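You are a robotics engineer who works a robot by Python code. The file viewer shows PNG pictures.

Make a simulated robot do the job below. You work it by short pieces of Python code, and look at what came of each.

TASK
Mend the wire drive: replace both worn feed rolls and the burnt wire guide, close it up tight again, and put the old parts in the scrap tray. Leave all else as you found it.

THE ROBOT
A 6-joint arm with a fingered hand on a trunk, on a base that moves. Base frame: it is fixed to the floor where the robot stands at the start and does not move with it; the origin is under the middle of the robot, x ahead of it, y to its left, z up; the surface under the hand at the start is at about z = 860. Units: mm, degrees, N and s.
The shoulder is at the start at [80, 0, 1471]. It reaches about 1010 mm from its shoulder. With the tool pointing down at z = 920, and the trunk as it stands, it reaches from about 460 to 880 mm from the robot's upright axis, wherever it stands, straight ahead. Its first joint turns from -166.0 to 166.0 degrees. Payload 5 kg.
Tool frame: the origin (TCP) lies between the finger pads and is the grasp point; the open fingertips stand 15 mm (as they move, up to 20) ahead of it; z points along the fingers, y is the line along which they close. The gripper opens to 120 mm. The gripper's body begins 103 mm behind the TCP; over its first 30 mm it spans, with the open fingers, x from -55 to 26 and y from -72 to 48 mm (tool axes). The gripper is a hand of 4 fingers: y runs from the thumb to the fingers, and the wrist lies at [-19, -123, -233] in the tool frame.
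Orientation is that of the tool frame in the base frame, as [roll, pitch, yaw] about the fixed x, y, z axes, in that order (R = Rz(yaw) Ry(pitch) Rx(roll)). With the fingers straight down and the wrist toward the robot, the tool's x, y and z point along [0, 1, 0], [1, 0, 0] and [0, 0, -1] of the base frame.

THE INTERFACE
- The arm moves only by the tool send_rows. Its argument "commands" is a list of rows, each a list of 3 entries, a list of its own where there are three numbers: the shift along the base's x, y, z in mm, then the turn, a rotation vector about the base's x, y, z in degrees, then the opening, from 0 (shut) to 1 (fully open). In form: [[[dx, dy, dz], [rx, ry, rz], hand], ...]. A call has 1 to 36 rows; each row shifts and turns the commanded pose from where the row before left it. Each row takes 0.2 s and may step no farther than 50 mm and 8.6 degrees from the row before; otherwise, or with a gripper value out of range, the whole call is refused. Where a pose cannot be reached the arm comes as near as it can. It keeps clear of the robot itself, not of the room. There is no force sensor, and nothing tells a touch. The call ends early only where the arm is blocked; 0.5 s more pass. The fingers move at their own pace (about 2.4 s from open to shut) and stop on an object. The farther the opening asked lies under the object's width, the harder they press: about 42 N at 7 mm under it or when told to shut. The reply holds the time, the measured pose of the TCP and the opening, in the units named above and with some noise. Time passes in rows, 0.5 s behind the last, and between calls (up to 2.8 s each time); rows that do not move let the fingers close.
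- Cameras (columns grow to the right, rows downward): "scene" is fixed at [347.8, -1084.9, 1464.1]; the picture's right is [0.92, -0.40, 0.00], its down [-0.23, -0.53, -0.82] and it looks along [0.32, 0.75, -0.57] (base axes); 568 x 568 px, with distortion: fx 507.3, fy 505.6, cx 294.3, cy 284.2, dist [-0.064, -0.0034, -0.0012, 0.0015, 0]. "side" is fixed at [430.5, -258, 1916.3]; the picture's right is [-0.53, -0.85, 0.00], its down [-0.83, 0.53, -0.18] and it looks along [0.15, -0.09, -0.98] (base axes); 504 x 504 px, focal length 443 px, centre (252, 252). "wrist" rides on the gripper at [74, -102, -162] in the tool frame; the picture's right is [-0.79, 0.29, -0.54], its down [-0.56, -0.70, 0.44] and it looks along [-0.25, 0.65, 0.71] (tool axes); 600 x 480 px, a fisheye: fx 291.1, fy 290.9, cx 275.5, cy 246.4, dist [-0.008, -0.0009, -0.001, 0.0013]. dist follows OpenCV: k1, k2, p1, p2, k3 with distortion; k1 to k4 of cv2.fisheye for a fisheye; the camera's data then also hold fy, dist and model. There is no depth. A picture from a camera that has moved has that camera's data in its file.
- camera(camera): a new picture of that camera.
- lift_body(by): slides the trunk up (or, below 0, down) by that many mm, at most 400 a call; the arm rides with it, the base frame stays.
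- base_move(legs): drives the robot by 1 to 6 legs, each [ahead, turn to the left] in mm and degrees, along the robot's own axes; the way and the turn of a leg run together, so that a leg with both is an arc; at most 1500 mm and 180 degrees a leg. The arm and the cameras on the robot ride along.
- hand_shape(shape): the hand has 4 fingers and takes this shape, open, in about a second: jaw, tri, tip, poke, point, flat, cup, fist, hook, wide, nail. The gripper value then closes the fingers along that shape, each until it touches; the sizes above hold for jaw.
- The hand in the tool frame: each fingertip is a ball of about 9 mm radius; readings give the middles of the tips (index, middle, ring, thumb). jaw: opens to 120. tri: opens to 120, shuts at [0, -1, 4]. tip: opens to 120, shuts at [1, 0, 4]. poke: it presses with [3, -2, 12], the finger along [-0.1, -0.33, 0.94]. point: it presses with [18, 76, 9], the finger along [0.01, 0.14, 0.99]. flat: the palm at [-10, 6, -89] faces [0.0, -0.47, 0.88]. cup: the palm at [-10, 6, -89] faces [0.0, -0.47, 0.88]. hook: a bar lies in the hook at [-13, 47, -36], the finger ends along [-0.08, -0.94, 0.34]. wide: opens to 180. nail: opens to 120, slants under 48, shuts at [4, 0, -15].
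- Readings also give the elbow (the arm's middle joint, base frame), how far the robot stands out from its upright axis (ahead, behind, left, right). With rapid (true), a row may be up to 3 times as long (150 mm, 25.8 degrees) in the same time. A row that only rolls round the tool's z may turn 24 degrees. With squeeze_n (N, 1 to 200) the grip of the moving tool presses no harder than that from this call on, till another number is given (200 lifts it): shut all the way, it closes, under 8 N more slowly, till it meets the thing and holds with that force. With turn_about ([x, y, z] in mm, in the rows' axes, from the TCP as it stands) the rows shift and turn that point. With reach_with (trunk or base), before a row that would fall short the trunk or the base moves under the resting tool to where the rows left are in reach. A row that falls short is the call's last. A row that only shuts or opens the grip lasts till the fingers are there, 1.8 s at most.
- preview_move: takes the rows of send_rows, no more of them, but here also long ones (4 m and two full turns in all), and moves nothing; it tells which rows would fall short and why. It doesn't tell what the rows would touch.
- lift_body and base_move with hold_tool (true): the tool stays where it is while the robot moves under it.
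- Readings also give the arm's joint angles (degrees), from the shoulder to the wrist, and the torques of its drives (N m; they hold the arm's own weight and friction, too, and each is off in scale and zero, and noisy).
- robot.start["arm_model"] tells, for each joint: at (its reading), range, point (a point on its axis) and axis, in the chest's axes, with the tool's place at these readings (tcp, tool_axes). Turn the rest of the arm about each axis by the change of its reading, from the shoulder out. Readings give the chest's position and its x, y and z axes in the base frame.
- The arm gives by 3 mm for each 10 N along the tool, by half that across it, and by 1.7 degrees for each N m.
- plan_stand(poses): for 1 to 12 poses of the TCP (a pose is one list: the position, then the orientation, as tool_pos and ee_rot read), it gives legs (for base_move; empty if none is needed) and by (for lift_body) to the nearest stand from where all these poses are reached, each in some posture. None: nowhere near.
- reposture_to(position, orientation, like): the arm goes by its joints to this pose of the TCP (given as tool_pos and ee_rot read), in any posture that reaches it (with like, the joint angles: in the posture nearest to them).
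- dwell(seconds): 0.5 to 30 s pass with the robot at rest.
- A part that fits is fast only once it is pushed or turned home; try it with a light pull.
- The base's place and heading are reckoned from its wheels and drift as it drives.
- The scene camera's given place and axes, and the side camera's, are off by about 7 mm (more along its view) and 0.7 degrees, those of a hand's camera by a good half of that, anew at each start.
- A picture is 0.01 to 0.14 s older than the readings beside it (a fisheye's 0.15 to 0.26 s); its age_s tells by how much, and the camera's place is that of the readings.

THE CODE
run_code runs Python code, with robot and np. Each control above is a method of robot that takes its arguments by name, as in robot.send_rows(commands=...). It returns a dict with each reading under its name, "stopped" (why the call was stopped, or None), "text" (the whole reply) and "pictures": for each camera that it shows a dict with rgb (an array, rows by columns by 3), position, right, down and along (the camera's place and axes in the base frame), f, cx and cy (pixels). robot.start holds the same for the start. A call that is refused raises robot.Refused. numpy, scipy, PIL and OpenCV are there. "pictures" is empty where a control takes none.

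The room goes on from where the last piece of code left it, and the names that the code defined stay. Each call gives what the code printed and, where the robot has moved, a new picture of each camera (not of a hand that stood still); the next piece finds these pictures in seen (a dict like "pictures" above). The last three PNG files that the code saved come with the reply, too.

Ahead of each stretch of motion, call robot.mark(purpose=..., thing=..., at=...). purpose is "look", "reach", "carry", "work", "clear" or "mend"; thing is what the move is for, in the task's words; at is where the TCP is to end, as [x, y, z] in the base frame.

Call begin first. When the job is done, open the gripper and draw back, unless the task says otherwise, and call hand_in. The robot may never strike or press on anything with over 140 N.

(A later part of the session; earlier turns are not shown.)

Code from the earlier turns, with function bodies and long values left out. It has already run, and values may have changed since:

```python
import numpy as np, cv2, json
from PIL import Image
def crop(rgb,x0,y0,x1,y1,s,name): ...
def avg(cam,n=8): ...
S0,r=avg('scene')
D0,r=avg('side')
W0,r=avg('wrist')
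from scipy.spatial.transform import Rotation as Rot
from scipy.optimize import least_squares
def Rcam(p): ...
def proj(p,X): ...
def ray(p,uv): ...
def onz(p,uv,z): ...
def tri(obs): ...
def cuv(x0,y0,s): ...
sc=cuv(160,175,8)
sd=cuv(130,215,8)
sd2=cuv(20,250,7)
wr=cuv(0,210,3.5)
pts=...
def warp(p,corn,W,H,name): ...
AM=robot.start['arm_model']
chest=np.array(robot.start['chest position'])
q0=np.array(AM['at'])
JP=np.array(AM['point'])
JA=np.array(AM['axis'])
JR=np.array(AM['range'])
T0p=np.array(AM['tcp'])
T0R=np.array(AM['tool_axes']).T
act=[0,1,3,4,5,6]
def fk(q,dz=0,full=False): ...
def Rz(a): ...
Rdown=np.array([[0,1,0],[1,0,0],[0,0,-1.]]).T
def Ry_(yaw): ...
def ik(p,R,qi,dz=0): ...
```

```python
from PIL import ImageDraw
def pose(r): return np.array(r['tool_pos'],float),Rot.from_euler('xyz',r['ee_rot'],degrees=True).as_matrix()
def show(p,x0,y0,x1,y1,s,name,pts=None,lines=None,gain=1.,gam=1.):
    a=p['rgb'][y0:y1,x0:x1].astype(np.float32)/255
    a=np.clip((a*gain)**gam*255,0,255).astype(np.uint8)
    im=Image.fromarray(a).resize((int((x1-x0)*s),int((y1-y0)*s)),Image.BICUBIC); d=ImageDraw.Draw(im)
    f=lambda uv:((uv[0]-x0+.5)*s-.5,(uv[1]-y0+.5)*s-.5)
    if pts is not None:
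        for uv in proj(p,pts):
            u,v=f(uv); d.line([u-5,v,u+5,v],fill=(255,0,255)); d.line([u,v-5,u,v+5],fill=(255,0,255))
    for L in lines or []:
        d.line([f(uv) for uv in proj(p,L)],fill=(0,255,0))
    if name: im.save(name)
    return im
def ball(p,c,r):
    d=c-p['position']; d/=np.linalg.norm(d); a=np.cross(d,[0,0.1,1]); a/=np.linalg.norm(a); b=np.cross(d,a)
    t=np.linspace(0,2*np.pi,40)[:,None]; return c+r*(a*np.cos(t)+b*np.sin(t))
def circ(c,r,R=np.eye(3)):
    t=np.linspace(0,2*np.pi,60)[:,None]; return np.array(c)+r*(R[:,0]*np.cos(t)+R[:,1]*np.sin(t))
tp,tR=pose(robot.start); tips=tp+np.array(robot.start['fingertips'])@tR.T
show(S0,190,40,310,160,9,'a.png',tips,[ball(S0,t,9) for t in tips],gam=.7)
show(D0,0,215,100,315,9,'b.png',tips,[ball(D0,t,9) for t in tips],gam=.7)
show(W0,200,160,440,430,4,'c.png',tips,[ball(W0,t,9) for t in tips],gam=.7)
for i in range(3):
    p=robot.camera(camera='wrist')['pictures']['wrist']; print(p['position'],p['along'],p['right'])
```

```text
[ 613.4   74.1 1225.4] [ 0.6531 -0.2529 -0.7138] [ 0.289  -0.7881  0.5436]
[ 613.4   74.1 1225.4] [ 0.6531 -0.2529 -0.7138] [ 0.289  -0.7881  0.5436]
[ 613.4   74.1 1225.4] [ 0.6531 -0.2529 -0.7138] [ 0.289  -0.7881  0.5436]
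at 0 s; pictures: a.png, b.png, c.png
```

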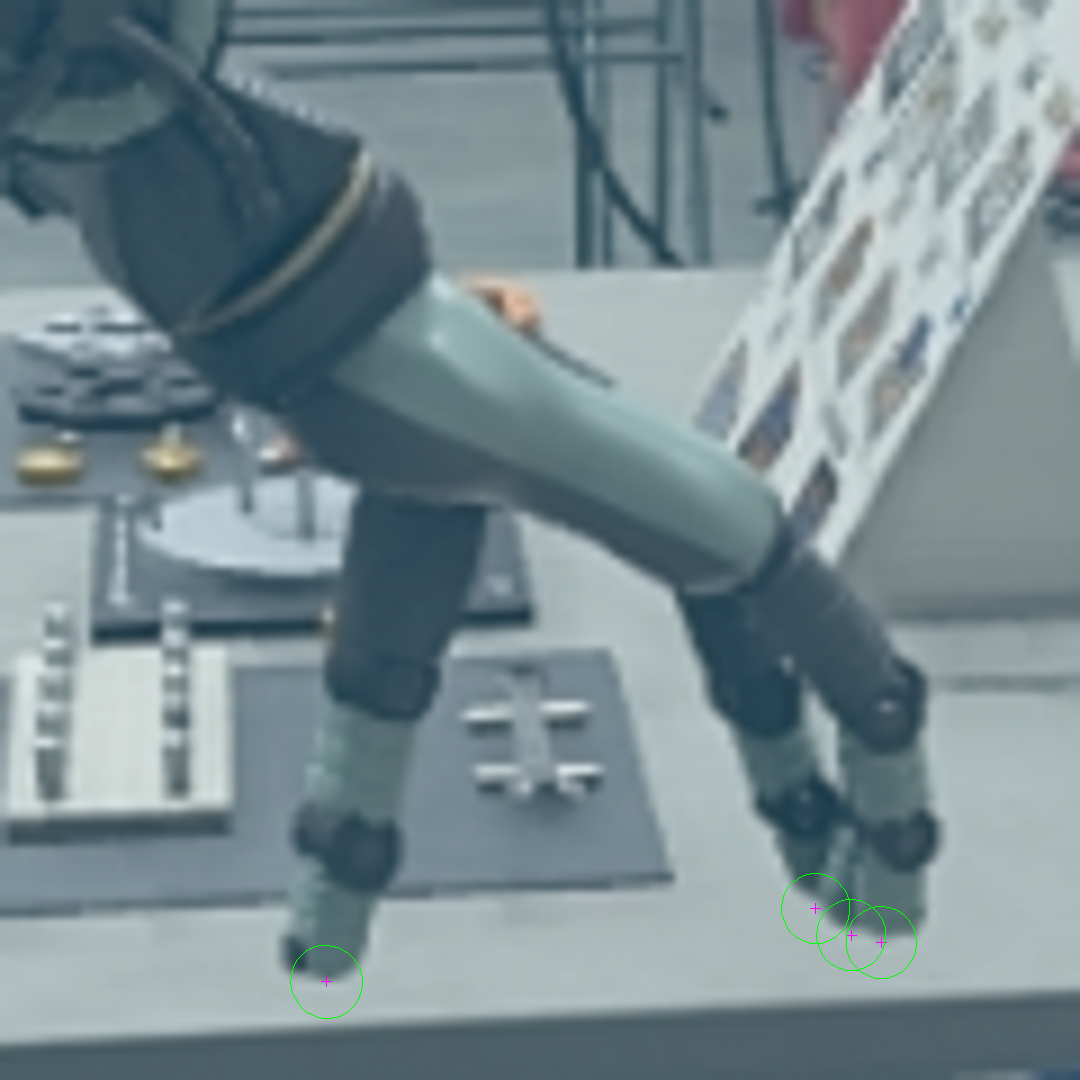

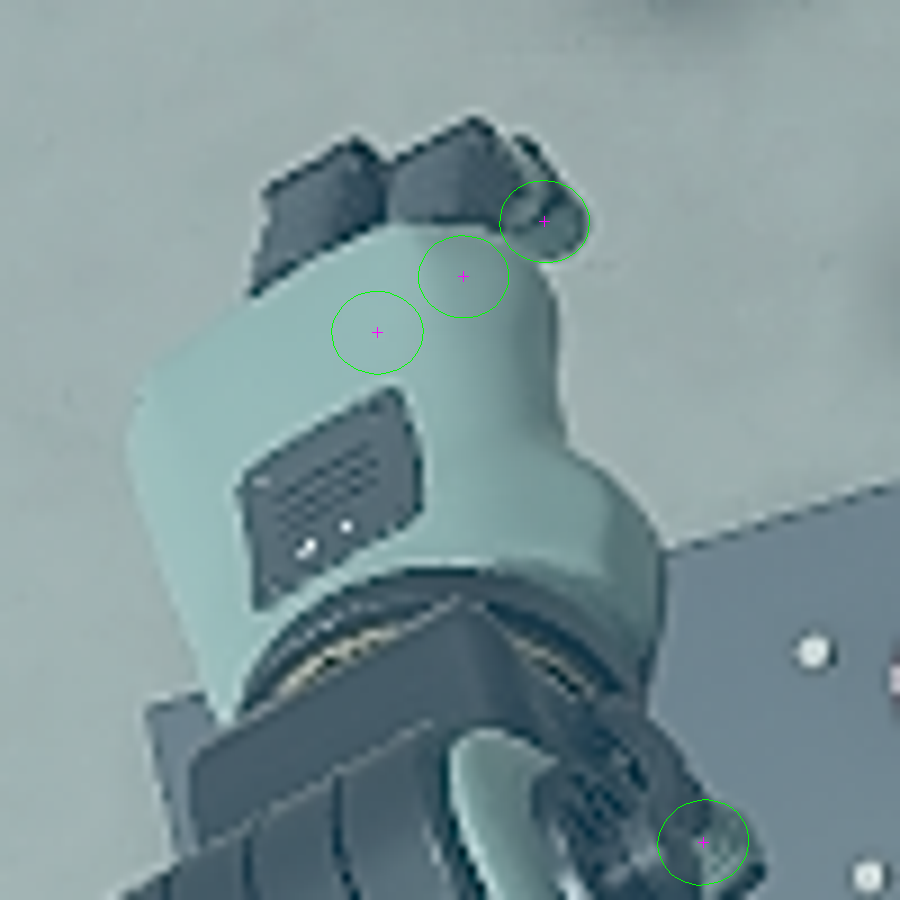

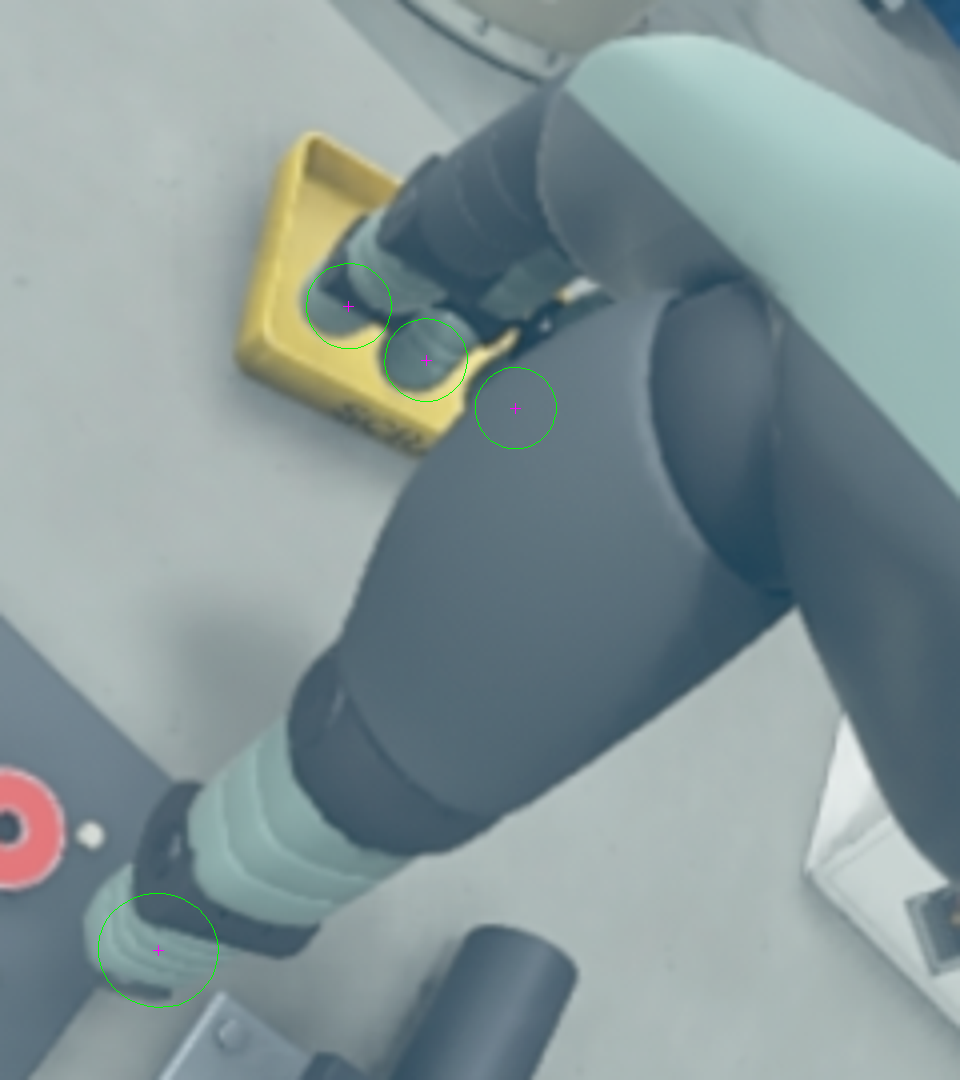

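```python
def blob(p,uv,rad=4,sign=1,chan=None):
    g=p['rgb'].astype(float); g=g.mean(2) if chan is None else g@np.array(chan,float)
    g=g*sign; uv=np.array(uv,float)
    for it in range(5):
        x0,y0=int(round(uv[0])),int(round(uv[1])); R=int(rad+2)
        ys,xs=np.mgrid[y0-R:y0+R+1,x0-R:x0+R+1]; w=g[y0-R:y0+R+1,x0-R:x0+R+1]
        rr=np.hypot(xs-uv[0],ys-uv[1]); bg=np.median(w[(rr>rad)&(rr<=rad+2)]); pk=w[rr<=rad].max()
        ww=np.clip((w-bg)/(pk-bg)-.25,0,.45)*(rr<=rad)
        uv=np.array([(ww*xs).sum(),(ww*ys).sum()])/ww.sum()
    return uv
IM={'S0':S0,'D0':D0,'W0':W0}; W0['tp'],W0['tR']=tp,tR
OBS=[]  # (image, point, uv, sigma)
def ob(im,pt,uv,s=0.4): OBS.append((im,pt,np.array(uv,float),s))
for k,o in pts.items():
    for p,uv in o:
        ob([n for n in IM if IM[n] is p][0],k,uv,0.5 if p is not W0 else 0.6)
st={'s00':((771,122),None,(416,183)),'s01':((590,133),None,(293,282)),'s02':((410,145),None,(167,391)),'s03':((227,156),(238,922),(45,504)),
's10':((786,206),None,(531,311)),'s11':((598,217),None,(412,422)),'s13':((220,241),None,(171,661)),
's20':((803,293),(493,261),(653,438)),'s21':((608,308),(536,436),(544,556)),'s23':((213,334),None,(317,807)),
's30':((819,390),(680,203),(779,555)),'s31':(None,(723,380),(683,679)),'s33':((206,434),(817,741),(473,933))}
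for k,(a_,b_,c_) in st.items():
    if a_: ob('S0',k,blob(S0,sc(*a_),2.5),0.35)
    if b_: ob('D0',k,blob(D0,sd2(*b_),2.5),0.3)
    if c_: ob('W0',k,blob(W0,wr(*c_),5),0.35)
FIX={}
for n,t in zip(['i','m','r','t'],tips): FIX['tip0'+n]=t
a_=cuv(190,40,9); b_=cuv(0,215,9); c_=cuv(200,160,4)
ob('S0','tip0t',a_(326,942),.7); ob('S0','tip0r',a_(886,898),.7); ob('D0','tip0r',b_(548,224),1.)
ob('W0','tip0i',c_(342,296),1.5); ob('W0','tip0m',c_(421,351),1.5); ob('W0','tip0t',c_(145,942),2)
CAL={'S':np.zeros(6),'D':np.zeros(6),'W':np.zeros(6)}
def cam(p,kind=None,d=None):
    if kind is None: kind={'radial':'S','fisheye':'W'}.get(p.get('model'),'D')
    if d is None: d=CAL[kind]
    R=Rcam(p); U,_,Vt=np.linalg.svd(R); R=U@Vt
    q=dict(p); q['position']=p['position']+d[:3]@R
    R2=Rot.from_rotvec(np.radians(d[3:])).as_matrix()@R
    q['right'],q['down'],q['along']=R2; return q
PT={}
def BA(verbose=True,extra=None):
    cnt={}
    for o in OBS: cnt[o[1]]=cnt.get(o[1],0)+1
    names=[n for n in cnt if n not in FIX and cnt[n]>1]
    X0=[]
    for n in names:
        X0.append(PT[n] if n in PT else tri([(cam(IM[o[0]]),o[2]) for o in OBS if o[1]==n])[0])
    wn=[n for n in IM if n[0]=='W']
    by={n:[o for o in OBS if o[0]==n and (o[1] in names or o[1] in FIX)] for n in IM}
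    def f(x,out=False):
        C={'S':x[0:6],'D':x[6:12],'W':x[12:18]}; E=x[18:18+6*len(wn)].reshape(-1,6); X=dict(zip(names,x[18+6*len(wn):].reshape(-1,3))); X.update(FIX)
        r=[C['S']/[5,5,8,.5,.5,.5],C['D']/[5,5,8,.5,.5,.5],C['W']/[2.5,2.5,4,.3,.3,.3],(E/[.3,.3,.3,.07,.07,.07]).ravel()]; res=[]
        for n,os_ in by.items():
            if not os_: continue
            d=C[n[0]]+(E[wn.index(n)] if n[0]=='W' else 0)
            e=proj(cam(IM[n],n[0],d),[X[o[1]] for o in os_])-np.array([o[2] for o in os_])
            r.append((e/np.array([o[3] for o in os_])[:,None]).ravel()); res+=[(n,o[1],ee,o[3]) for o,ee in zip(os_,e)]
        if extra: r.append(np.array(extra(X)))
        return (C,X,res,E) if out else np.concatenate(r)
    x0=np.r_[CAL['S'],CAL['D'],CAL['W'],np.zeros(6*len(wn)),np.ravel(X0)]
    s=least_squares(f,x0,loss='soft_l1',f_scale=2,x_scale='jac')
    C,X,res,E=f(s.x,True); CAL.update(C); PT.update(X)
    cov=np.linalg.pinv(s.jac.T@s.jac); sd_=np.sqrt(np.diag(cov))
    if verbose:
        for i,k in enumerate('SDW'): print(k,np.round(CAL[k],2),np.round(sd_[6*i:6*i+6],2))
        print('rms',np.sqrt(np.mean([(r[2]**2).mean() for r in res])).round(2),'big:',[(a,b,np.round(e,1).tolist()) for a,b,e,s_ in res if np.abs(e).max()>2.5*s_])
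    return dict(zip(names,sd_[18+6*len(wn):].reshape(-1,3)))
SD=BA()
for k in SD: print(k,np.round(PT[k],1),np.round(SD[k],1))
```

```text
Traceback (most recent call last):
  File "code7", line 25, in <module>
    if c_: ob('W0',k,blob(W0,wr(*c_),5),0.35)
                     ~~~~^^^^^^^^^^^^^^
  File "code7", line 8, in blob
    rr=np.hypot(xs-uv[0],ys-uv[1]); bg=np.median(w[(rr>rad)&(rr<=rad+2)]); pk=w[rr<=rad].max()
                                                 ~^^^^^^^^^^^^^^^^^^^^^^
IndexError: boolean index did not match indexed array along axis 0; size of axis is 11 but size of corresponding boolean axis is 15
at 0 s; pictures: none, as the robot has not moved
```

```python
a_=cuv(190,40,9); b_=cuv(0,215,9); c_=cuv(200,160,4)
FIX={}
for n,t in zip(['i','m','r','t'],tips): FIX['tip0'+n]=t
ob('S0','tip0t',a_(326,942),.7); ob('S0','tip0r',a_(886,898),.7); ob('D0','tip0r',b_(548,224),1.)
ob('W0','tip0i',c_(342,296),1.5); ob('W0','tip0m',c_(421,351),1.5); ob('W0','tip0t',c_(145,942),2)
CAL={'S':np.zeros(6),'D':np.zeros(6),'W':np.zeros(6)}
def cam(p,kind=None,d=None):
    if kind is None: kind={'radial':'S','fisheye':'W'}.get(p.get('model'),'D')
    if d is None: d=CAL[kind]
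    R=Rcam(p); U,_,Vt=np.linalg.svd(R); R=U@Vt
    q=dict(p); q['position']=p['position']+d[:3]@R
    R2=Rot.from_rotvec(np.radians(d[3:])).as_matrix()@R
    q['right'],q['down'],q['along']=R2; return q
PT={}
def BA(verbose=True,extra=None):
    cnt={}
    for o in OBS: cnt[o[1]]=cnt.get(o[1],0)+1
    names=[n for n in cnt if n not in FIX and cnt[n]>1]
    X0=[]
    for n in names:
        X0.append(PT[n] if n in PT else tri([(cam(IM[o[0]]),o[2]) for o in OBS if o[1]==n])[0])
    wn=[n for n in IM if n[0]=='W']
    by={n:[o for o in OBS if o[0]==n and (o[1] in names or o[1] in FIX)] for n in IM}
    def f(x,out=False):
        C={'S':x[0:6],'D':x[6:12],'W':x[12:18]}; E=x[18:18+6*len(wn)].reshape(-1,6); X=dict(zip(names,x[18+6*len(wn):].reshape(-1,3))); X.update(FIX)
        r=[C['S']/[5,5,8,.5,.5,.5],C['D']/[5,5,8,.5,.5,.5],C['W']/[2.5,2.5,4,.3,.3,.3],(E/[.3,.3,.3,.07,.07,.07]).ravel()]; res=[]
        for n,os_ in by.items():
            if not os_: continue
            d=C[n[0]]+(E[wn.index(n)] if n[0]=='W' else 0)
            e=proj(cam(IM[n],n[0],d),[X[o[1]] for o in os_])-np.array([o[2] for o in os_])
            r.append((e/np.array([o[3] for o in os_])[:,None]).ravel()); res+=[(n,o[1],ee,o[3]) for o,ee in zip(os_,e)]
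        if extra: r.append(np.array(extra(X)))
        return (C,X,res,E) if out else np.concatenate(r)
    x0=np.r_[CAL['S'],CAL['D'],CAL['W'],np.zeros(6*len(wn)),np.ravel(X0)]
    s=least_squares(f,x0,loss='soft_l1',f_scale=2,x_scale='jac')
    C,X,res,E=f(s.x,True); CAL.update(C); PT.update(X)
    cov=np.linalg.pinv(s.jac.T@s.jac); sd_=np.sqrt(np.diag(cov))
    if verbose:
        for i,k in enumerate('SDW'): print(k,np.round(CAL[k],2),np.round(sd_[6*i:6*i+6],2))
        print('rms',np.sqrt(np.mean([(r[2]**2).mean() for r in res])).round(2),'big:',[(a,b,np.round(e,1).tolist()) for a,b,e,s_ in res if np.abs(e).max()>2.5*s_])
    return dict(zip(names,sd_[18+6*len(wn):].reshape(-1,3)))
def level(X):
    r=[]
    for grp,s in (([k for k in X if k[0]=='s' and k[1].isdigit()],.2),([k for k in X if k.startswith('boardc')],.5),(['capPR','capPL','capFR','capFL'],.4),(['nutR','nutL'],.4)):
        z=np.array([X[k][2] for k in grp]); r+=list((z-z.mean())/s)
    return r
SD=BA(extra=level)
for k in SD: print(k,np.round(PT[k],1),np.round(SD[k],1))
```

```text
S [ 1.31 -0.92  2.59  0.52 -0.01  0.42] [3.54 3.31 5.97 0.15 0.16 0.18]
D [-2.01 -1.73  6.42  0.06  0.09  0.03] [4.13 3.67 4.97 0.22 0.24 0.19]
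W [ 1.55  0.17 -2.87  0.27 -0.01 -0.18] [1.19 1.29 1.62 0.25 0.23 0.23]
rms 0.28 big: []
nutR [ 598.6 -294.3  984.7] [1.5 1.9 1.7]
nutL [ 554.6 -128.9  984.7] [1.4 1.7 1.7]
knob [ 576.6 -211.4  995. ] [1.4 1.8 1.9]
capFR [ 548.5 -238.1  960.6] [1.5 1.8 1.6]
capFL [ 565.  -173.5  960.6] [1.4 1.7 1.6]
capPR [ 587.  -248.9  960.6] [1.5 1.8 1.6]
capPL [ 605.  -184.1  960.6] [1.4 1.7 1.6]
blueR [ 556.9 -284.4  958.2] [1.6 2.  2. ]
new1 [695.6 -21.4 875.7] [1.2 1.2 2. ]
new2 [709.2 101.  875.8] [1.3 1.4 2.3]
bolt [ 489.9 -298.5  869.9] [1.8 2.3 2.4]
bolt2 [ 609.1 -330.7  871. ] [1.8 2.3 2.4]
boardc [736.3 -93.7 862.7] [1.5 1.6 1.9]
boardc2 [489.2 -27.1 862.7] [1.6 1.8 1.9]
boardc3 [806.5 168.  862.7] [1.8 1.9 2. ]
boardc4 [559.3 234.2 862.7] [1.7 2.3 2. ]
hole2 [606.7  43.3 878.3] [1.3 1.3 3.6]
hole1 [623.3 105.3 878.8] [1.3 1.5 2.2]
guide [589.1 -19.7 913.5] [1.2 1.3 2.7]
s00 [758.8 136.3 869. ] [1.3 1.5 1.7]
s01 [699.4 152.3 869. ] [1.2 1.5 1.7]
s02 [639.9 168.  868.9] [1.2 1.6 1.7]
s03 [580.7 183.9 868.9] [1.3 1.7 1.7]
s10 [742.3  73.9 869. ] [1.2 1.2 1.7]
s11 [682.4  89.9 868.9] [1.1 1.3 1.7]
s13 [563.9 121.7 869. ] [1.3 1.5 1.7]
s20 [725.5  12.  868.9] [1.1 1.1 1.7]
s21 [666.1  27.7 868.9] [1.1 1.2 1.7]
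s23 [547.   59.2 868.9] [1.4 1.4 1.7]
s30 [708.7 -50.4 868.9] [1.1 1.2 1.7]
s31 [649.3 -34.6 869. ] [1.1 1.2 1.7]
s33 [529.9  -2.5 868.9] [1.4 1.5 1.7]
at 0 s; pictures: none, as the robot has not moved
```

```python
ang=np.degrees(np.arctan2(*(PT['s00']-PT['s03']+PT['s30']-PT['s33'])[[1,0]])); print('board ang',ang)
C0=np.mean([PT[k] for k in['capFR','capFL','capPR','capPL']],0)
uu=PT['capFL']-PT['capFR']+PT['capPL']-PT['capPR']; print(C0,np.degrees(np.arctan2(uu[1],uu[0]))-90)
A=-15.0; Vv=Rz(A)[:,0]; Uu=Rz(A)[:,1]
def L(v,u,z): return np.array([*(C0[:2]+v*Vv[:2]+u*Uu[:2]),z])
def loc(X): d=np.array(X)-C0; return np.array([d@Vv,d@Uu,X[2]]).round(1)
for k in['nutR','nutL','knob','capFR','capFL','capPR','capPL','blueR','bolt','bolt2','guide','hole1','hole2','new1','new2']: print(k,loc(PT[k]))
s=cam(S0); d=cam(D0)
def zat(p,uv,xy):
    dd=ray(p,uv); o=p['position']; t=(np.array(xy[:2])-o[:2])@dd[:2]/(dd[:2]@dd[:2]); return (o+t*dd).round(1)
print('roll top',zat(s,sc(458,582),PT['capFR']),'P roll',zat(s,sc(622,573),PT['capPR']))
print('post foot',zat(s,sc(732,725),PT['nutR']), 'post top',zat(s,sc(358,313),PT['nutL']))
lines=[circ(PT['nutR'],14),circ(PT['nutR']-[0,0,10],14),circ(PT['nutL'],14),circ(PT['nutL']-[0,0,10],14),circ(PT['knob'],13),circ(PT['knob']-[0,0,18],13),circ(PT['capFR'],10),circ(PT['capFR']-[0,0,20],19),circ(PT['capPR']-[0,0,20],19),circ(PT['new1'],17.5),circ(PT['new2'],17.5)]
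show(s,185,185,285,300,11,'a.png',None,lines,gam=.6)
show(s,185,185,285,300,11,'b.png',None,None,gam=.5,gain=1.3)
show(d,140,235,270,345,9,'c.png',None,lines,gam=.6)
for dz in(0,90):
  for name in['nutR','nutL']:
    out=[]
    for sg in(1,-1):
        q=q0.copy(); last=0
        for yaw in range(0,sg*200,sg*10):
            q,e=ik(PT[name]-[0,0,3],Ry_(yaw),q,dz)
            if e>1: break
            last=yaw
        out.append(last)
    print(dz,name,out)
```

```text
board ang -14.966073233471457
[ 576.34771921 -211.14661142  960.60896976] -14.913381444677725
nutR [ 43.  -74.5 984.7]
nutL [-42.3  73.9 984.7]
knob [ 3.00e-01 -2.00e-01  9.95e+02]
capFR [-19.9 -33.2 960.6]
capFL [-20.7  33.4 960.6]
capPR [ 20.  -33.7 960.6]
capPL [ 20.6  33.6 960.6]
blueR [ 2.000e-01 -7.580e+01  9.582e+02]
bolt [ -60.9 -106.8  869.9]
bolt2 [  62.5 -107.   871. ]
guide [-37.3 188.2 913.5]
hole1 [-36.5 317.8 878.8]
hole2 [-36.5 253.7 878.3]
new1 [ 66.1 214.1 875.7]
new2 [ 47.5 335.9 875.8]
roll top [ 547.7 -237.9  943.2] P roll [ 586.5 -248.8  942.8]
post foot [ 598.6 -294.3  922.3] post top [ 553.2 -128.6  963.9]
0 nutR [110, -130]
0 nutL [70, -90]
90 nutR [80, -150]
90 nutL [100, -120]
at 0 s; pictures: a.png, b.png, c.png
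```

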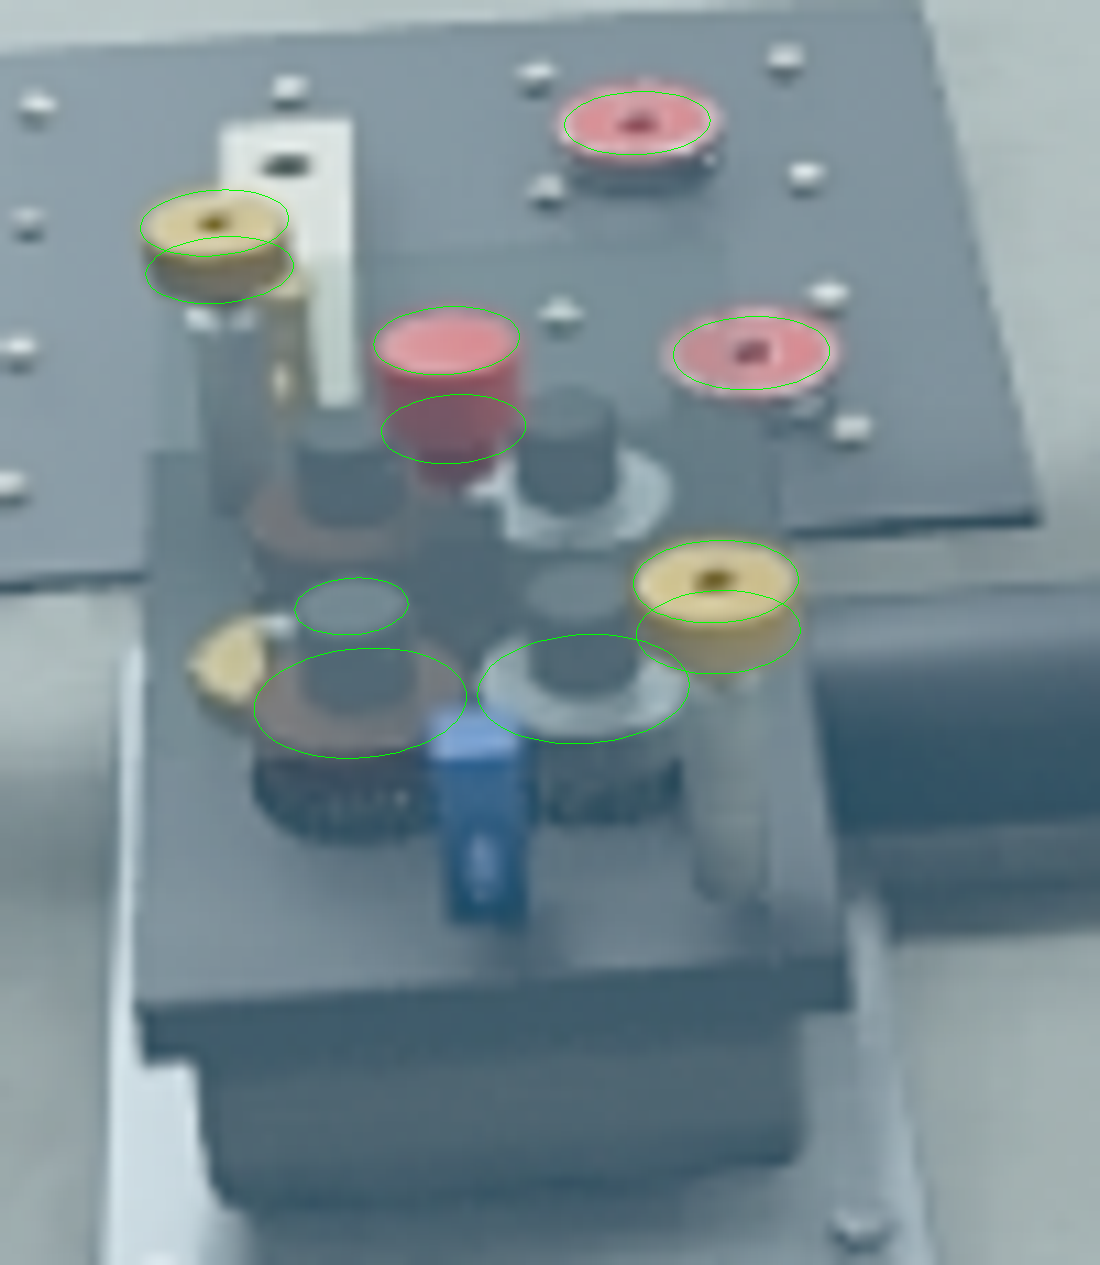

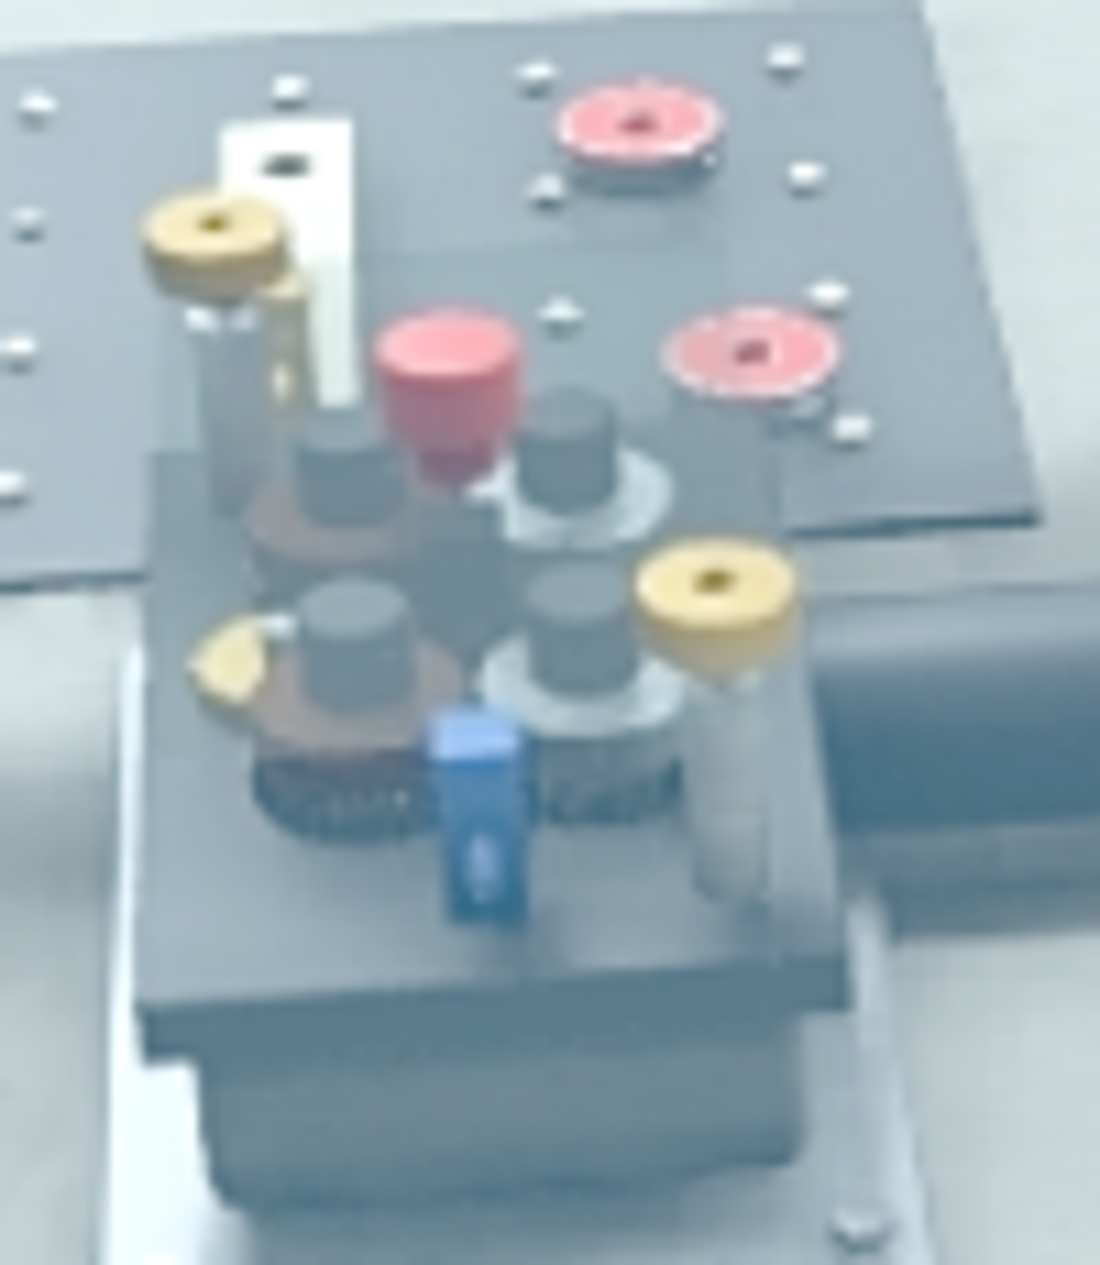

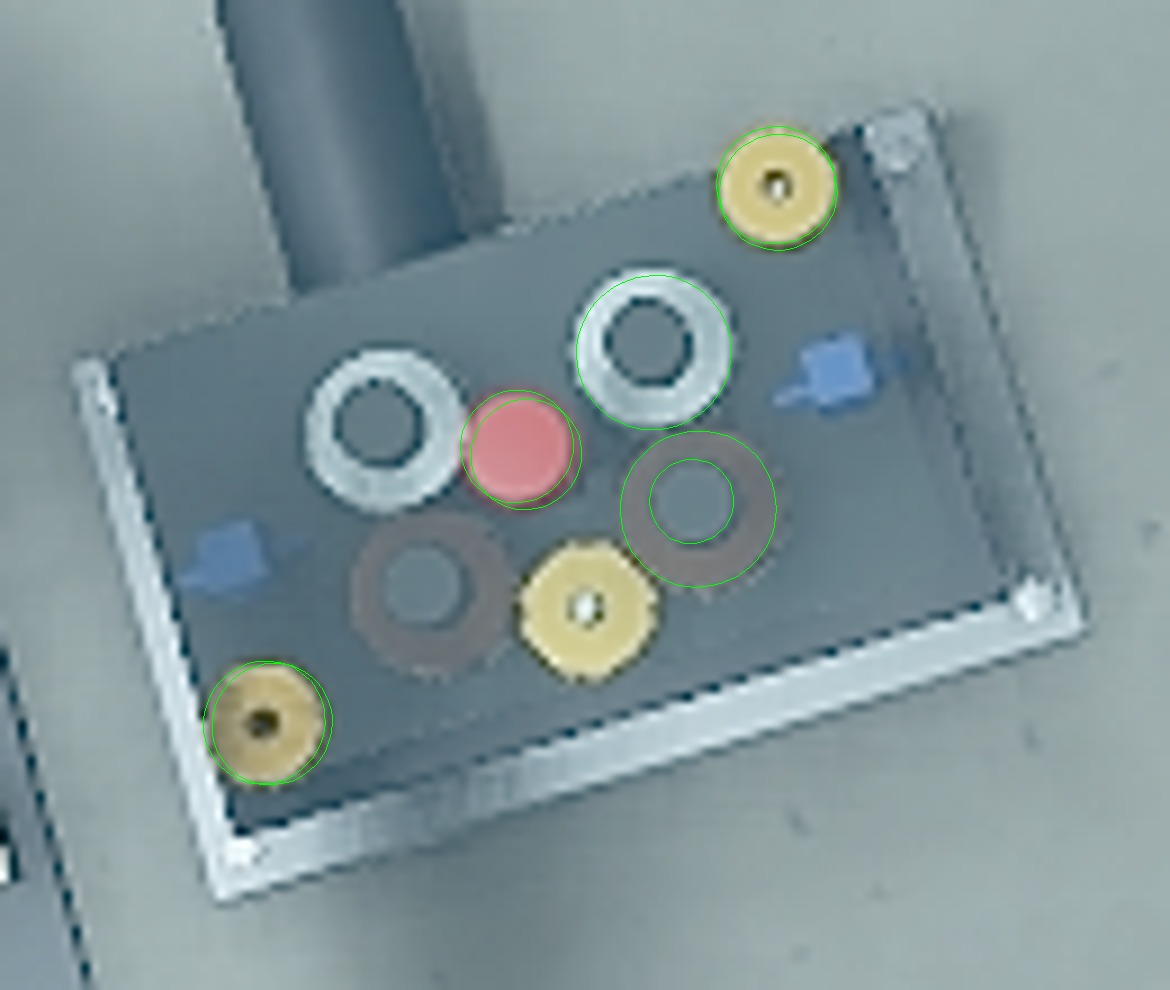

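```python
robot.mark(purpose='reach',thing='left thumb nut of the cover',at=[554.6,-128.9,983])
r=robot.hand_shape(shape='tri'); print(r['text'])
```

```text
clock: 0.9
tool_pos: [714.6, 1.4, 1063.5]
ee_rot: [179.9, 0.0, 90.1]
grip_width: 118.5
shape: tri
fingertips: [[11.1, 67.9, 4.3], [-10.9, 69.1, 5.0], [-32.4, -7.8, -63.0], [-0.3, -71.1, 2.5]]
joint angles: [2.1, 26.6, 0.0, 100.3, 1.2, -89.9, -1.6]
joint torques: [-0.11, 24.52, -1.74, 9.65, 0.27, 1.49, -0.07]
elbow: [295.0, -8.1, 1121.7]
trunk travel left (down, up): [-750.0, 90.0]
robot x, y, heading: [0.4, -0.0, -0.4]
stands out: [806.0, 296.0, 338.0, 338.0]
chest position: [0.0, 0.5, 1471.3]
chest axes: [[1.0, 0.0, 0.0], [0.0, 1.0, 0.0], [0.0, 0.0, 1.0]]
at 1 s; pictures: scene, wrist, side
```

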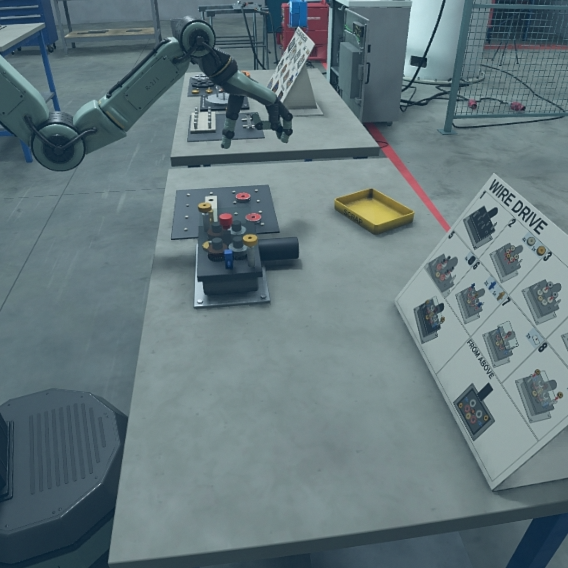

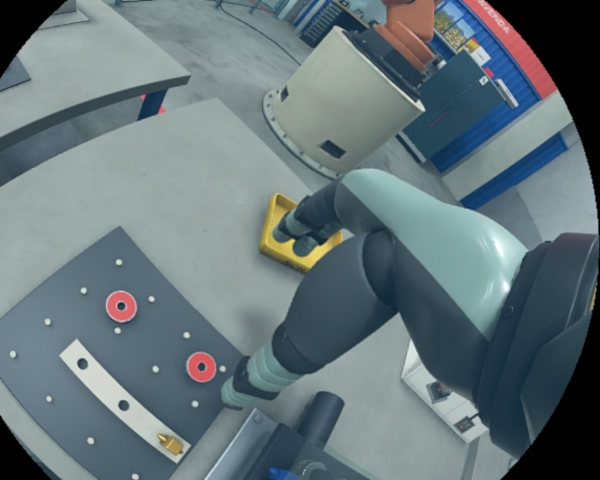

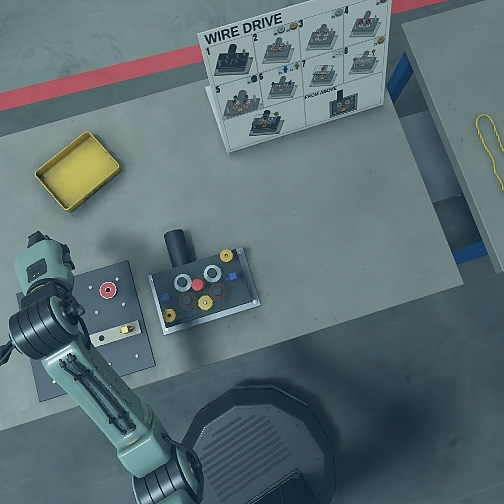

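```python
from scipy.spatial.transform import Slerp
ST={'r':r}; ST['p'],ST['R']=pose(r); ST['o']=1.0
LOG=[]
def yawof(R): return np.degrees(np.arctan2(R[1,1],R[0,1]))
def rep(r):
    p,R=pose(r); e=np.degrees(Rot.from_matrix(R@ST['R'].T).as_rotvec())
    print('t',r['clock'],'pos',p,'yaw',round(yawof(R),1),'err',(p-ST['p']).round(1),e.round(1),'w',r['grip_width'],'stop',r['stopped'],'trunk',r['trunk travel left (down, up)'][1])
    print('   tips',r['fingertips'],'q',r['joint angles'],'tq',r['joint torques'])
def mkrows(poses):
    rows=[]; p,R=ST['p'],ST['R']
    for P_,R_,o in poses:
        rows.append([[float(x) for x in np.round(P_-p,3)],[float(x) for x in np.round(np.degrees(Rot.from_matrix(R_@R.T).as_rotvec()),4)],float(np.clip(o,0,1))]); p,R=P_,R_
    return rows
def send(poses,quiet=False,**kw):
    assert len(poses)<=36,len(poses)
    r=robot.send_rows(commands=mkrows(poses),**kw)
    ST['p'],ST['R'],ST['o']=np.array(poses[-1][0],float),poses[-1][1],poses[-1][2]; ST['r']=r; LOG.append({k:v for k,v in r.items() if k!='pictures'})
    if not quiet: rep(r)
    if r['stopped']: print(r['text'])
    return r
def sync():
    ST['p'],ST['R']=pose(ST['r'])
def plan(wps,v=40.,w=7.5,blend=25.,acc=0.34,start=None):
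    """wps: (pos, R or yaw or None, opening or None[, speed]); rounded corners, eased ends"""
    P_=[ST['p'].copy()]; Rs=[ST['R']]; O=[ST['o']]; V=[]
    if start: P_,Rs,O=[np.array(start[0],float)],[start[1]],[start[2]]
    for wp in wps:
        P_.append(np.array(wp[0],float)); R_=wp[1] if len(wp)>1 else None
        Rs.append(Rs[-1] if R_ is None else (Ry_(R_) if np.isscalar(R_) else R_))
        O.append(O[-1] if len(wp)<3 or wp[2] is None else wp[2]); V.append(wp[3] if len(wp)>3 else v)
    P_=np.array(P_); n=len(P_)-1; sl=Slerp(np.arange(n+1),Rot.from_matrix(np.array(Rs)))
    Ls=np.maximum(np.linalg.norm(np.diff(P_,axis=0),axis=1),1e-6)
    s=np.linspace(0,n,200*n+1); X=np.stack([np.interp(s,np.arange(n+1),P_[:,k]) for k in range(3)],1)
    for i in range(1,n):
        b=min(blend,Ls[i-1]*.45,Ls[i]*.45); a0,a1=i-b/Ls[i-1],i+b/Ls[i]
        A_=P_[i]+(P_[i-1]-P_[i])*b/Ls[i-1]; B_=P_[i]+(P_[i+1]-P_[i])*b/Ls[i]
        m=(s>a0)&(s<a1); t=np.interp(s[m],[a0,i,a1],[0,.5,1])[:,None]; X[m]=(1-t)**2*A_+2*t*(1-t)*P_[i]+t**2*B_
    RR=sl(s); dth=np.degrees((RR[1:]*RR[:-1].inv()).magnitude()); dl=np.linalg.norm(np.diff(X,axis=0),axis=1)
    vv=np.array(V)[np.minimum(s[:-1].astype(int),n-1)]
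    ds=np.maximum(np.maximum(dl,dth*v/w),1e-6); vmax=ds/np.maximum(np.maximum(dl/vv,dth/w),1e-9)
    a=acc*v; u=np.r_[0,np.minimum(vmax[:-1],vmax[1:]),0]
    for i in range(1,len(u)): u[i]=min(u[i],np.sqrt(u[i-1]**2+2*a*ds[i-1]))
    for i in range(len(u)-2,-1,-1): u[i]=min(u[i],np.sqrt(u[i+1]**2+2*a*ds[i]))
    T=np.r_[0,np.cumsum(2*ds/np.maximum(u[:-1]+u[1:],1e-6))]; N=max(1,int(np.ceil(T[-1])))
    out=[]
    for k in range(1,N+1):
        sk=min(np.interp(T[-1]*k/N,T,s),n)
        out.append((np.array([np.interp(sk,s,X[:,j]) for j in range(3)]),sl(sk).as_matrix(),float(np.interp(sk,np.arange(n+1),O))))
    return out
def prev(poses):
    r=robot.preview_move(commands=mkrows(poses)); print(r['text']); return r
def snap(name,n=6):
    p,_=avg('wrist',n); p.pop('ims'); p['tp'],p['tR']=pose(ST['r']); p['tips']=np.array(ST['r']['fingertips']); IM[name]=p; return p
nL=PT['nutL'].copy()
pl=plan([(nL+[0,0,50],-85,0.42)]); print(len(pl)); 
rr=prev(pl+plan([(nL+[0,0,-2],-85,0.42)],start=pl[-1]))
```

```text
15
would fall short: row 15 (row 15: joint 5 at its end (1 is at the shoulder); short by 3.0 mm and 1.0 degrees; another posture of the arm reaches the last pose; with reach_with the robot looks for a place from which the rows are in reach)
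fingertips at the last pose, as now bent (base frame): [[572.0, -196.0, 979.0], [550.0, -199.0, 978.0], [521.0, -124.0, 1046.0], [549.0, -59.0, 982.0]]
at 1 s; pictures: scene, wrist, side
```

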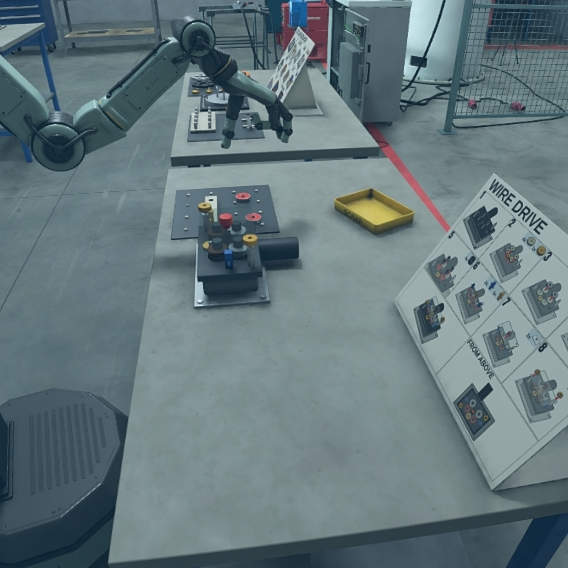

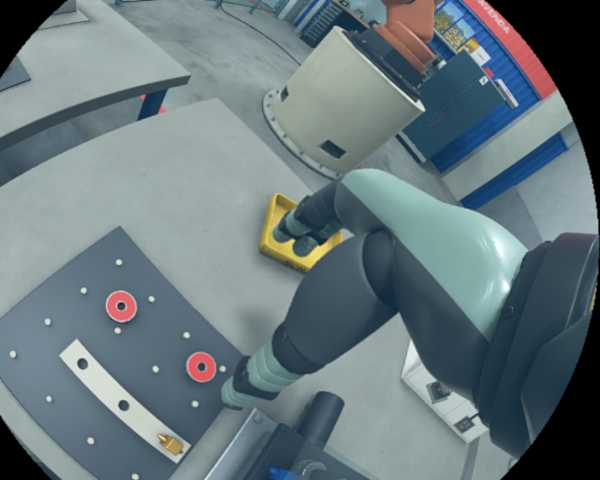

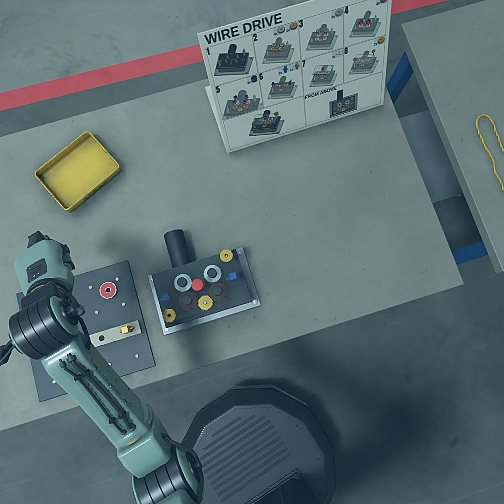

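```python
def yrange(p,dz):
    out=[]
    for sg in(-1,1):
        q=q0.copy(); last=None
        for yaw in range(0,sg*200,sg*5):
            q,e=ik(np.array(p,float),Ry_(yaw),q,dz)
            if e>.5 or abs(q[5])>113.5 or q[3]<8: break
            last=yaw
        out.append(last)
    return out
for dz in(-150,-100,-50,0,50,80):
    print(dz,[(n,yrange(p,dz)) for n,p in dict(nL=PT['nutL'],nLup=PT['nutL']+[0,0,35],nR=PT['nutR'],FL=PT['capFL']-[0,0,20],FLup=PT['capFL']+[0,0,30],FR=PT['capFR']-[0,0,20]).items()])
def lean(yaw,a): return Rz(yaw)@Rot.from_euler('y',-a,degrees=True).as_matrix()@Rdown
tc=[tri([(cam(D0),a),(cam(S0),b)])[0] for a,b in [((36,175),(371,188)),((88,131),(415,211)),((122,164),(376,226)),((71,212),(334,198))]]
print(np.round(tc))
for dz in(-200,-150,-100,-50,0):
    print(dz,[(a,round(ik(np.array([955,-110,885.]),lean(-7,a),q0.copy(),dz)[1],1)) for a in(0,10,20,30,40,50)])
d=cam(D0); print([onz(d,uv,858).round() for uv in[(0,432),(463,285),(390,20)]])
crop(D0['rgb'],20,115,140,225,8,'a.png'); crop(S0['rgb'],320,175,430,245,9,'b.png')
```

```text
-150 [('nL', [-30, 5]), ('nLup', [None, None]), ('nR', [-85, 30]), ('FL', [-70, 35]), ('FLup', [-40, 10]), ('FR', [-80, 30])]
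-100 [('nL', [-60, 35]), ('nLup', [-45, 20]), ('nR', [-95, 45]), ('FL', [-85, 50]), ('FLup', [-70, 35]), ('FR', [-95, 45])]
-50 [('nL', [-80, 50]), ('nLup', [-65, 40]), ('nR', [-110, 60]), ('FL', [-95, 60]), ('FLup', [-85, 50]), ('FR', [-105, 55])]
0 [('nL', [-90, 65]), ('nLup', [-80, 55]), ('nR', [-125, 90]), ('FL', [-110, 75]), ('FLup', [-95, 60]), ('FR', [-115, 70])]
50 [('nL', [-100, 80]), ('nLup', [-95, 70]), ('nR', [-170, 90]), ('FL', [-125, 100]), ('FLup', [-110, 75]), ('FR', [-135, 100])]
80 [('nL', [-110, 90]), ('nLup', [-100, 75]), ('nR', [-160, 85]), ('FL', [-140, 150]), ('FLup', [-115, 90]), ('FR', [-155, 135])]
[[1030.  -14.  890.]
 [1061. -174.  892.]
 [ 938. -202.  891.]
 [ 902.  -43.  896.]]
-200 [(0, np.float64(16.8)), (10, np.float64(0.0)), (20, np.float64(0.0)), (30, np.float64(0.0)), (40, np.float64(0.0)), (50, np.float64(0.0))]
-150 [(0, np.float64(25.8)), (10, np.float64(4.1)), (20, np.float64(0.0)), (30, np.float64(0.0)), (40, np.float64(0.0)), (50, np.float64(0.0))]
-100 [(0, np.float64(37.9)), (10, np.float64(18.1)), (20, np.float64(2.4)), (30, np.float64(0.0)), (40, np.float64(0.0)), (50, np.float64(7.2))]
-50 [(0, np.float64(53.2)), (10, np.float64(35.8)), (20, np.float64(23.3)), (30, np.float64(18.1)), (40, np.float64(21.8)), (50, np.float64(33.2))]
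0 [(0, np.float64(71.8)), (10, np.float64(57.0)), (20, np.float64(47.5)), (30, np.float64(44.8)), (40, np.float64(49.6)), (50, np.float64(60.8))]
[array([548., 343., 858.]), array([ 258., -739.,  858.]), array([  928., -1002.,   858.])]
at 1 s; pictures: a.png, b.png
```

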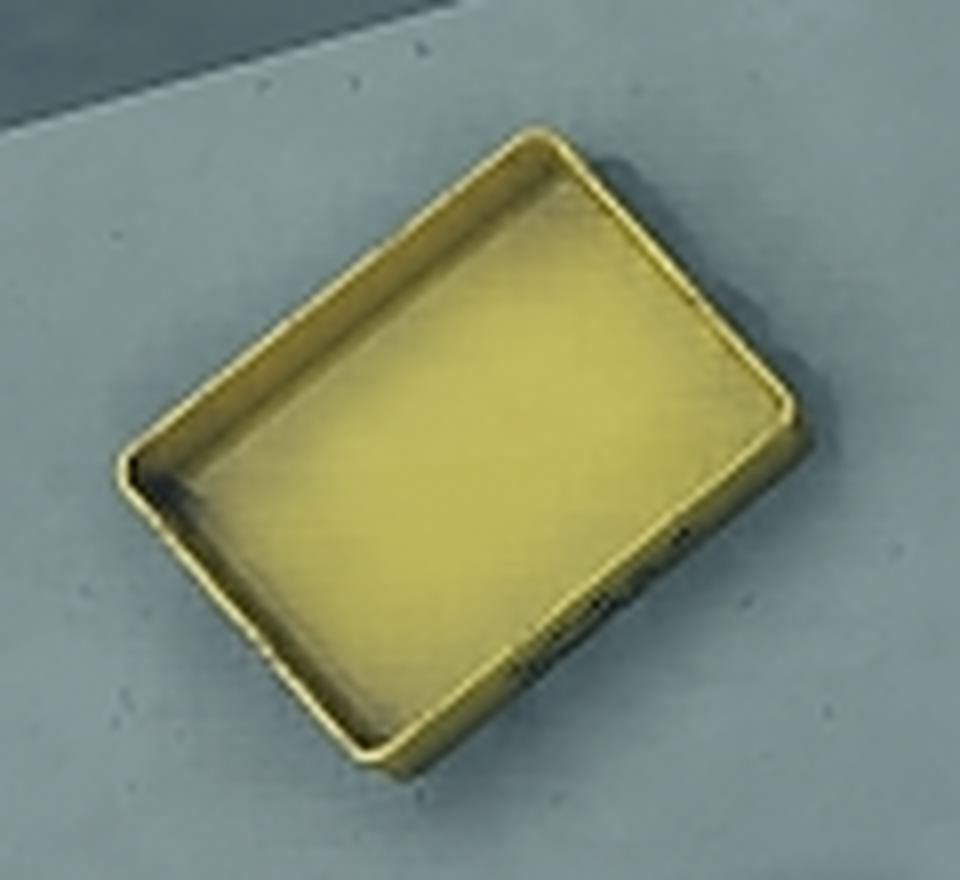

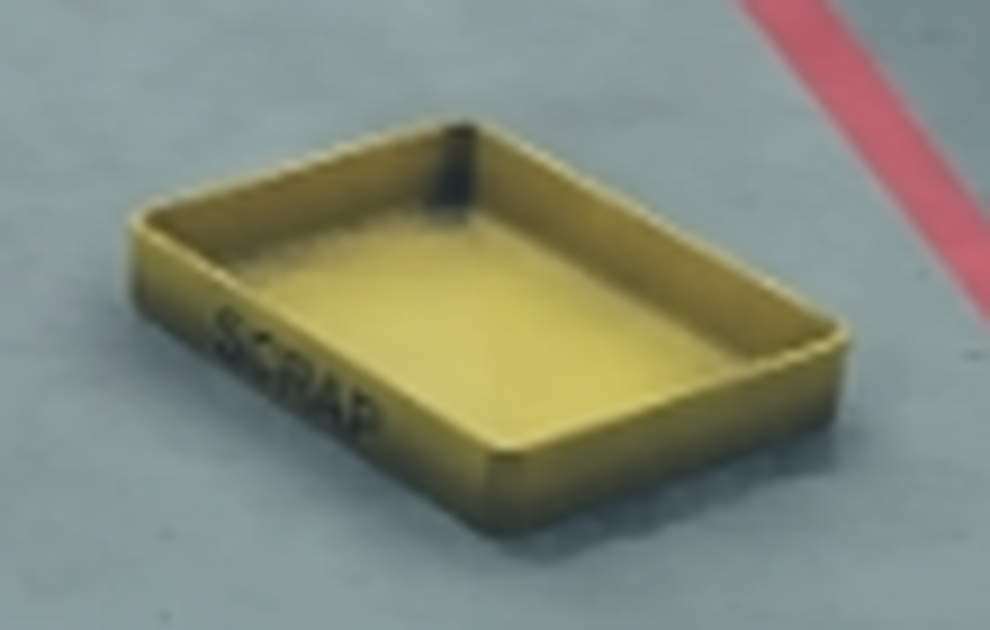

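```python
r=robot.lift_body(by=60,hold_tool=True); ST['r']=r; rep(r); sync()
pl=plan([(nL+[0,0,42],-92,0.42)])
rr=prev(pl+plan([(nL+[0,0,-2],-92,0.42)],start=pl[-1]))
if 'short' not in rr['text']:
    send(pl); W1=snap('W1')
    w=cam(W1); tips=W1['tp']+W1['tips']@W1['tR'].T
    show(w,130,180,430,480,3.6,'a.png',[PT[k] for k in PT],[ball(w,t,9) for t in tips]+[circ(PT['nutL'],13.5)],gam=.7)
```

```text
t 2.4 pos [7.1400e+02 2.0000e-01 1.0637e+03] yaw 0.1 err [-0.6 -1.2  0.2] [-0.   0.1 -0. ] w 118.5 stop None trunk 30.0
   tips [[11.1, 67.9, 4.3], [-10.9, 69.1, 5.0], [-32.2, -9.3, -66.4], [-0.3, -71.1, 2.5]] q [2.1, 23.0, 0.0, 95.4, 1.3, -81.5, -1.8] tq [-0.41, 24.32, -1.31, 10.39, 0.2, 1.31, 0.0]
every row is in reach
fingertips at the last pose, as now bent (base frame): [[564.0, -196.0, 979.0], [542.0, -197.0, 978.0], [523.0, -118.0, 1049.0], [558.0, -58.0, 981.0]]
t 6.0 pos [ 556.2 -127.1 1027.9] yaw -92.2 err [1.6 1.8 1.2] [-0.  -0.1 -0.2] w 70.9 stop None trunk 30.0
   tips [[10.9, 61.5, 6.4], [-12.0, 34.4, 5.4], [-33.0, -8.1, -64.1], [-0.4, -37.2, 3.7]] q [0.5, 14.5, 0.0, 101.9, -40.2, -111.6, 74.6] tq [-0.57, 19.4, -0.98, 8.95, -1.27, 0.41, -0.1]
at 7 s; pictures: scene, wrist, side, a.png
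```

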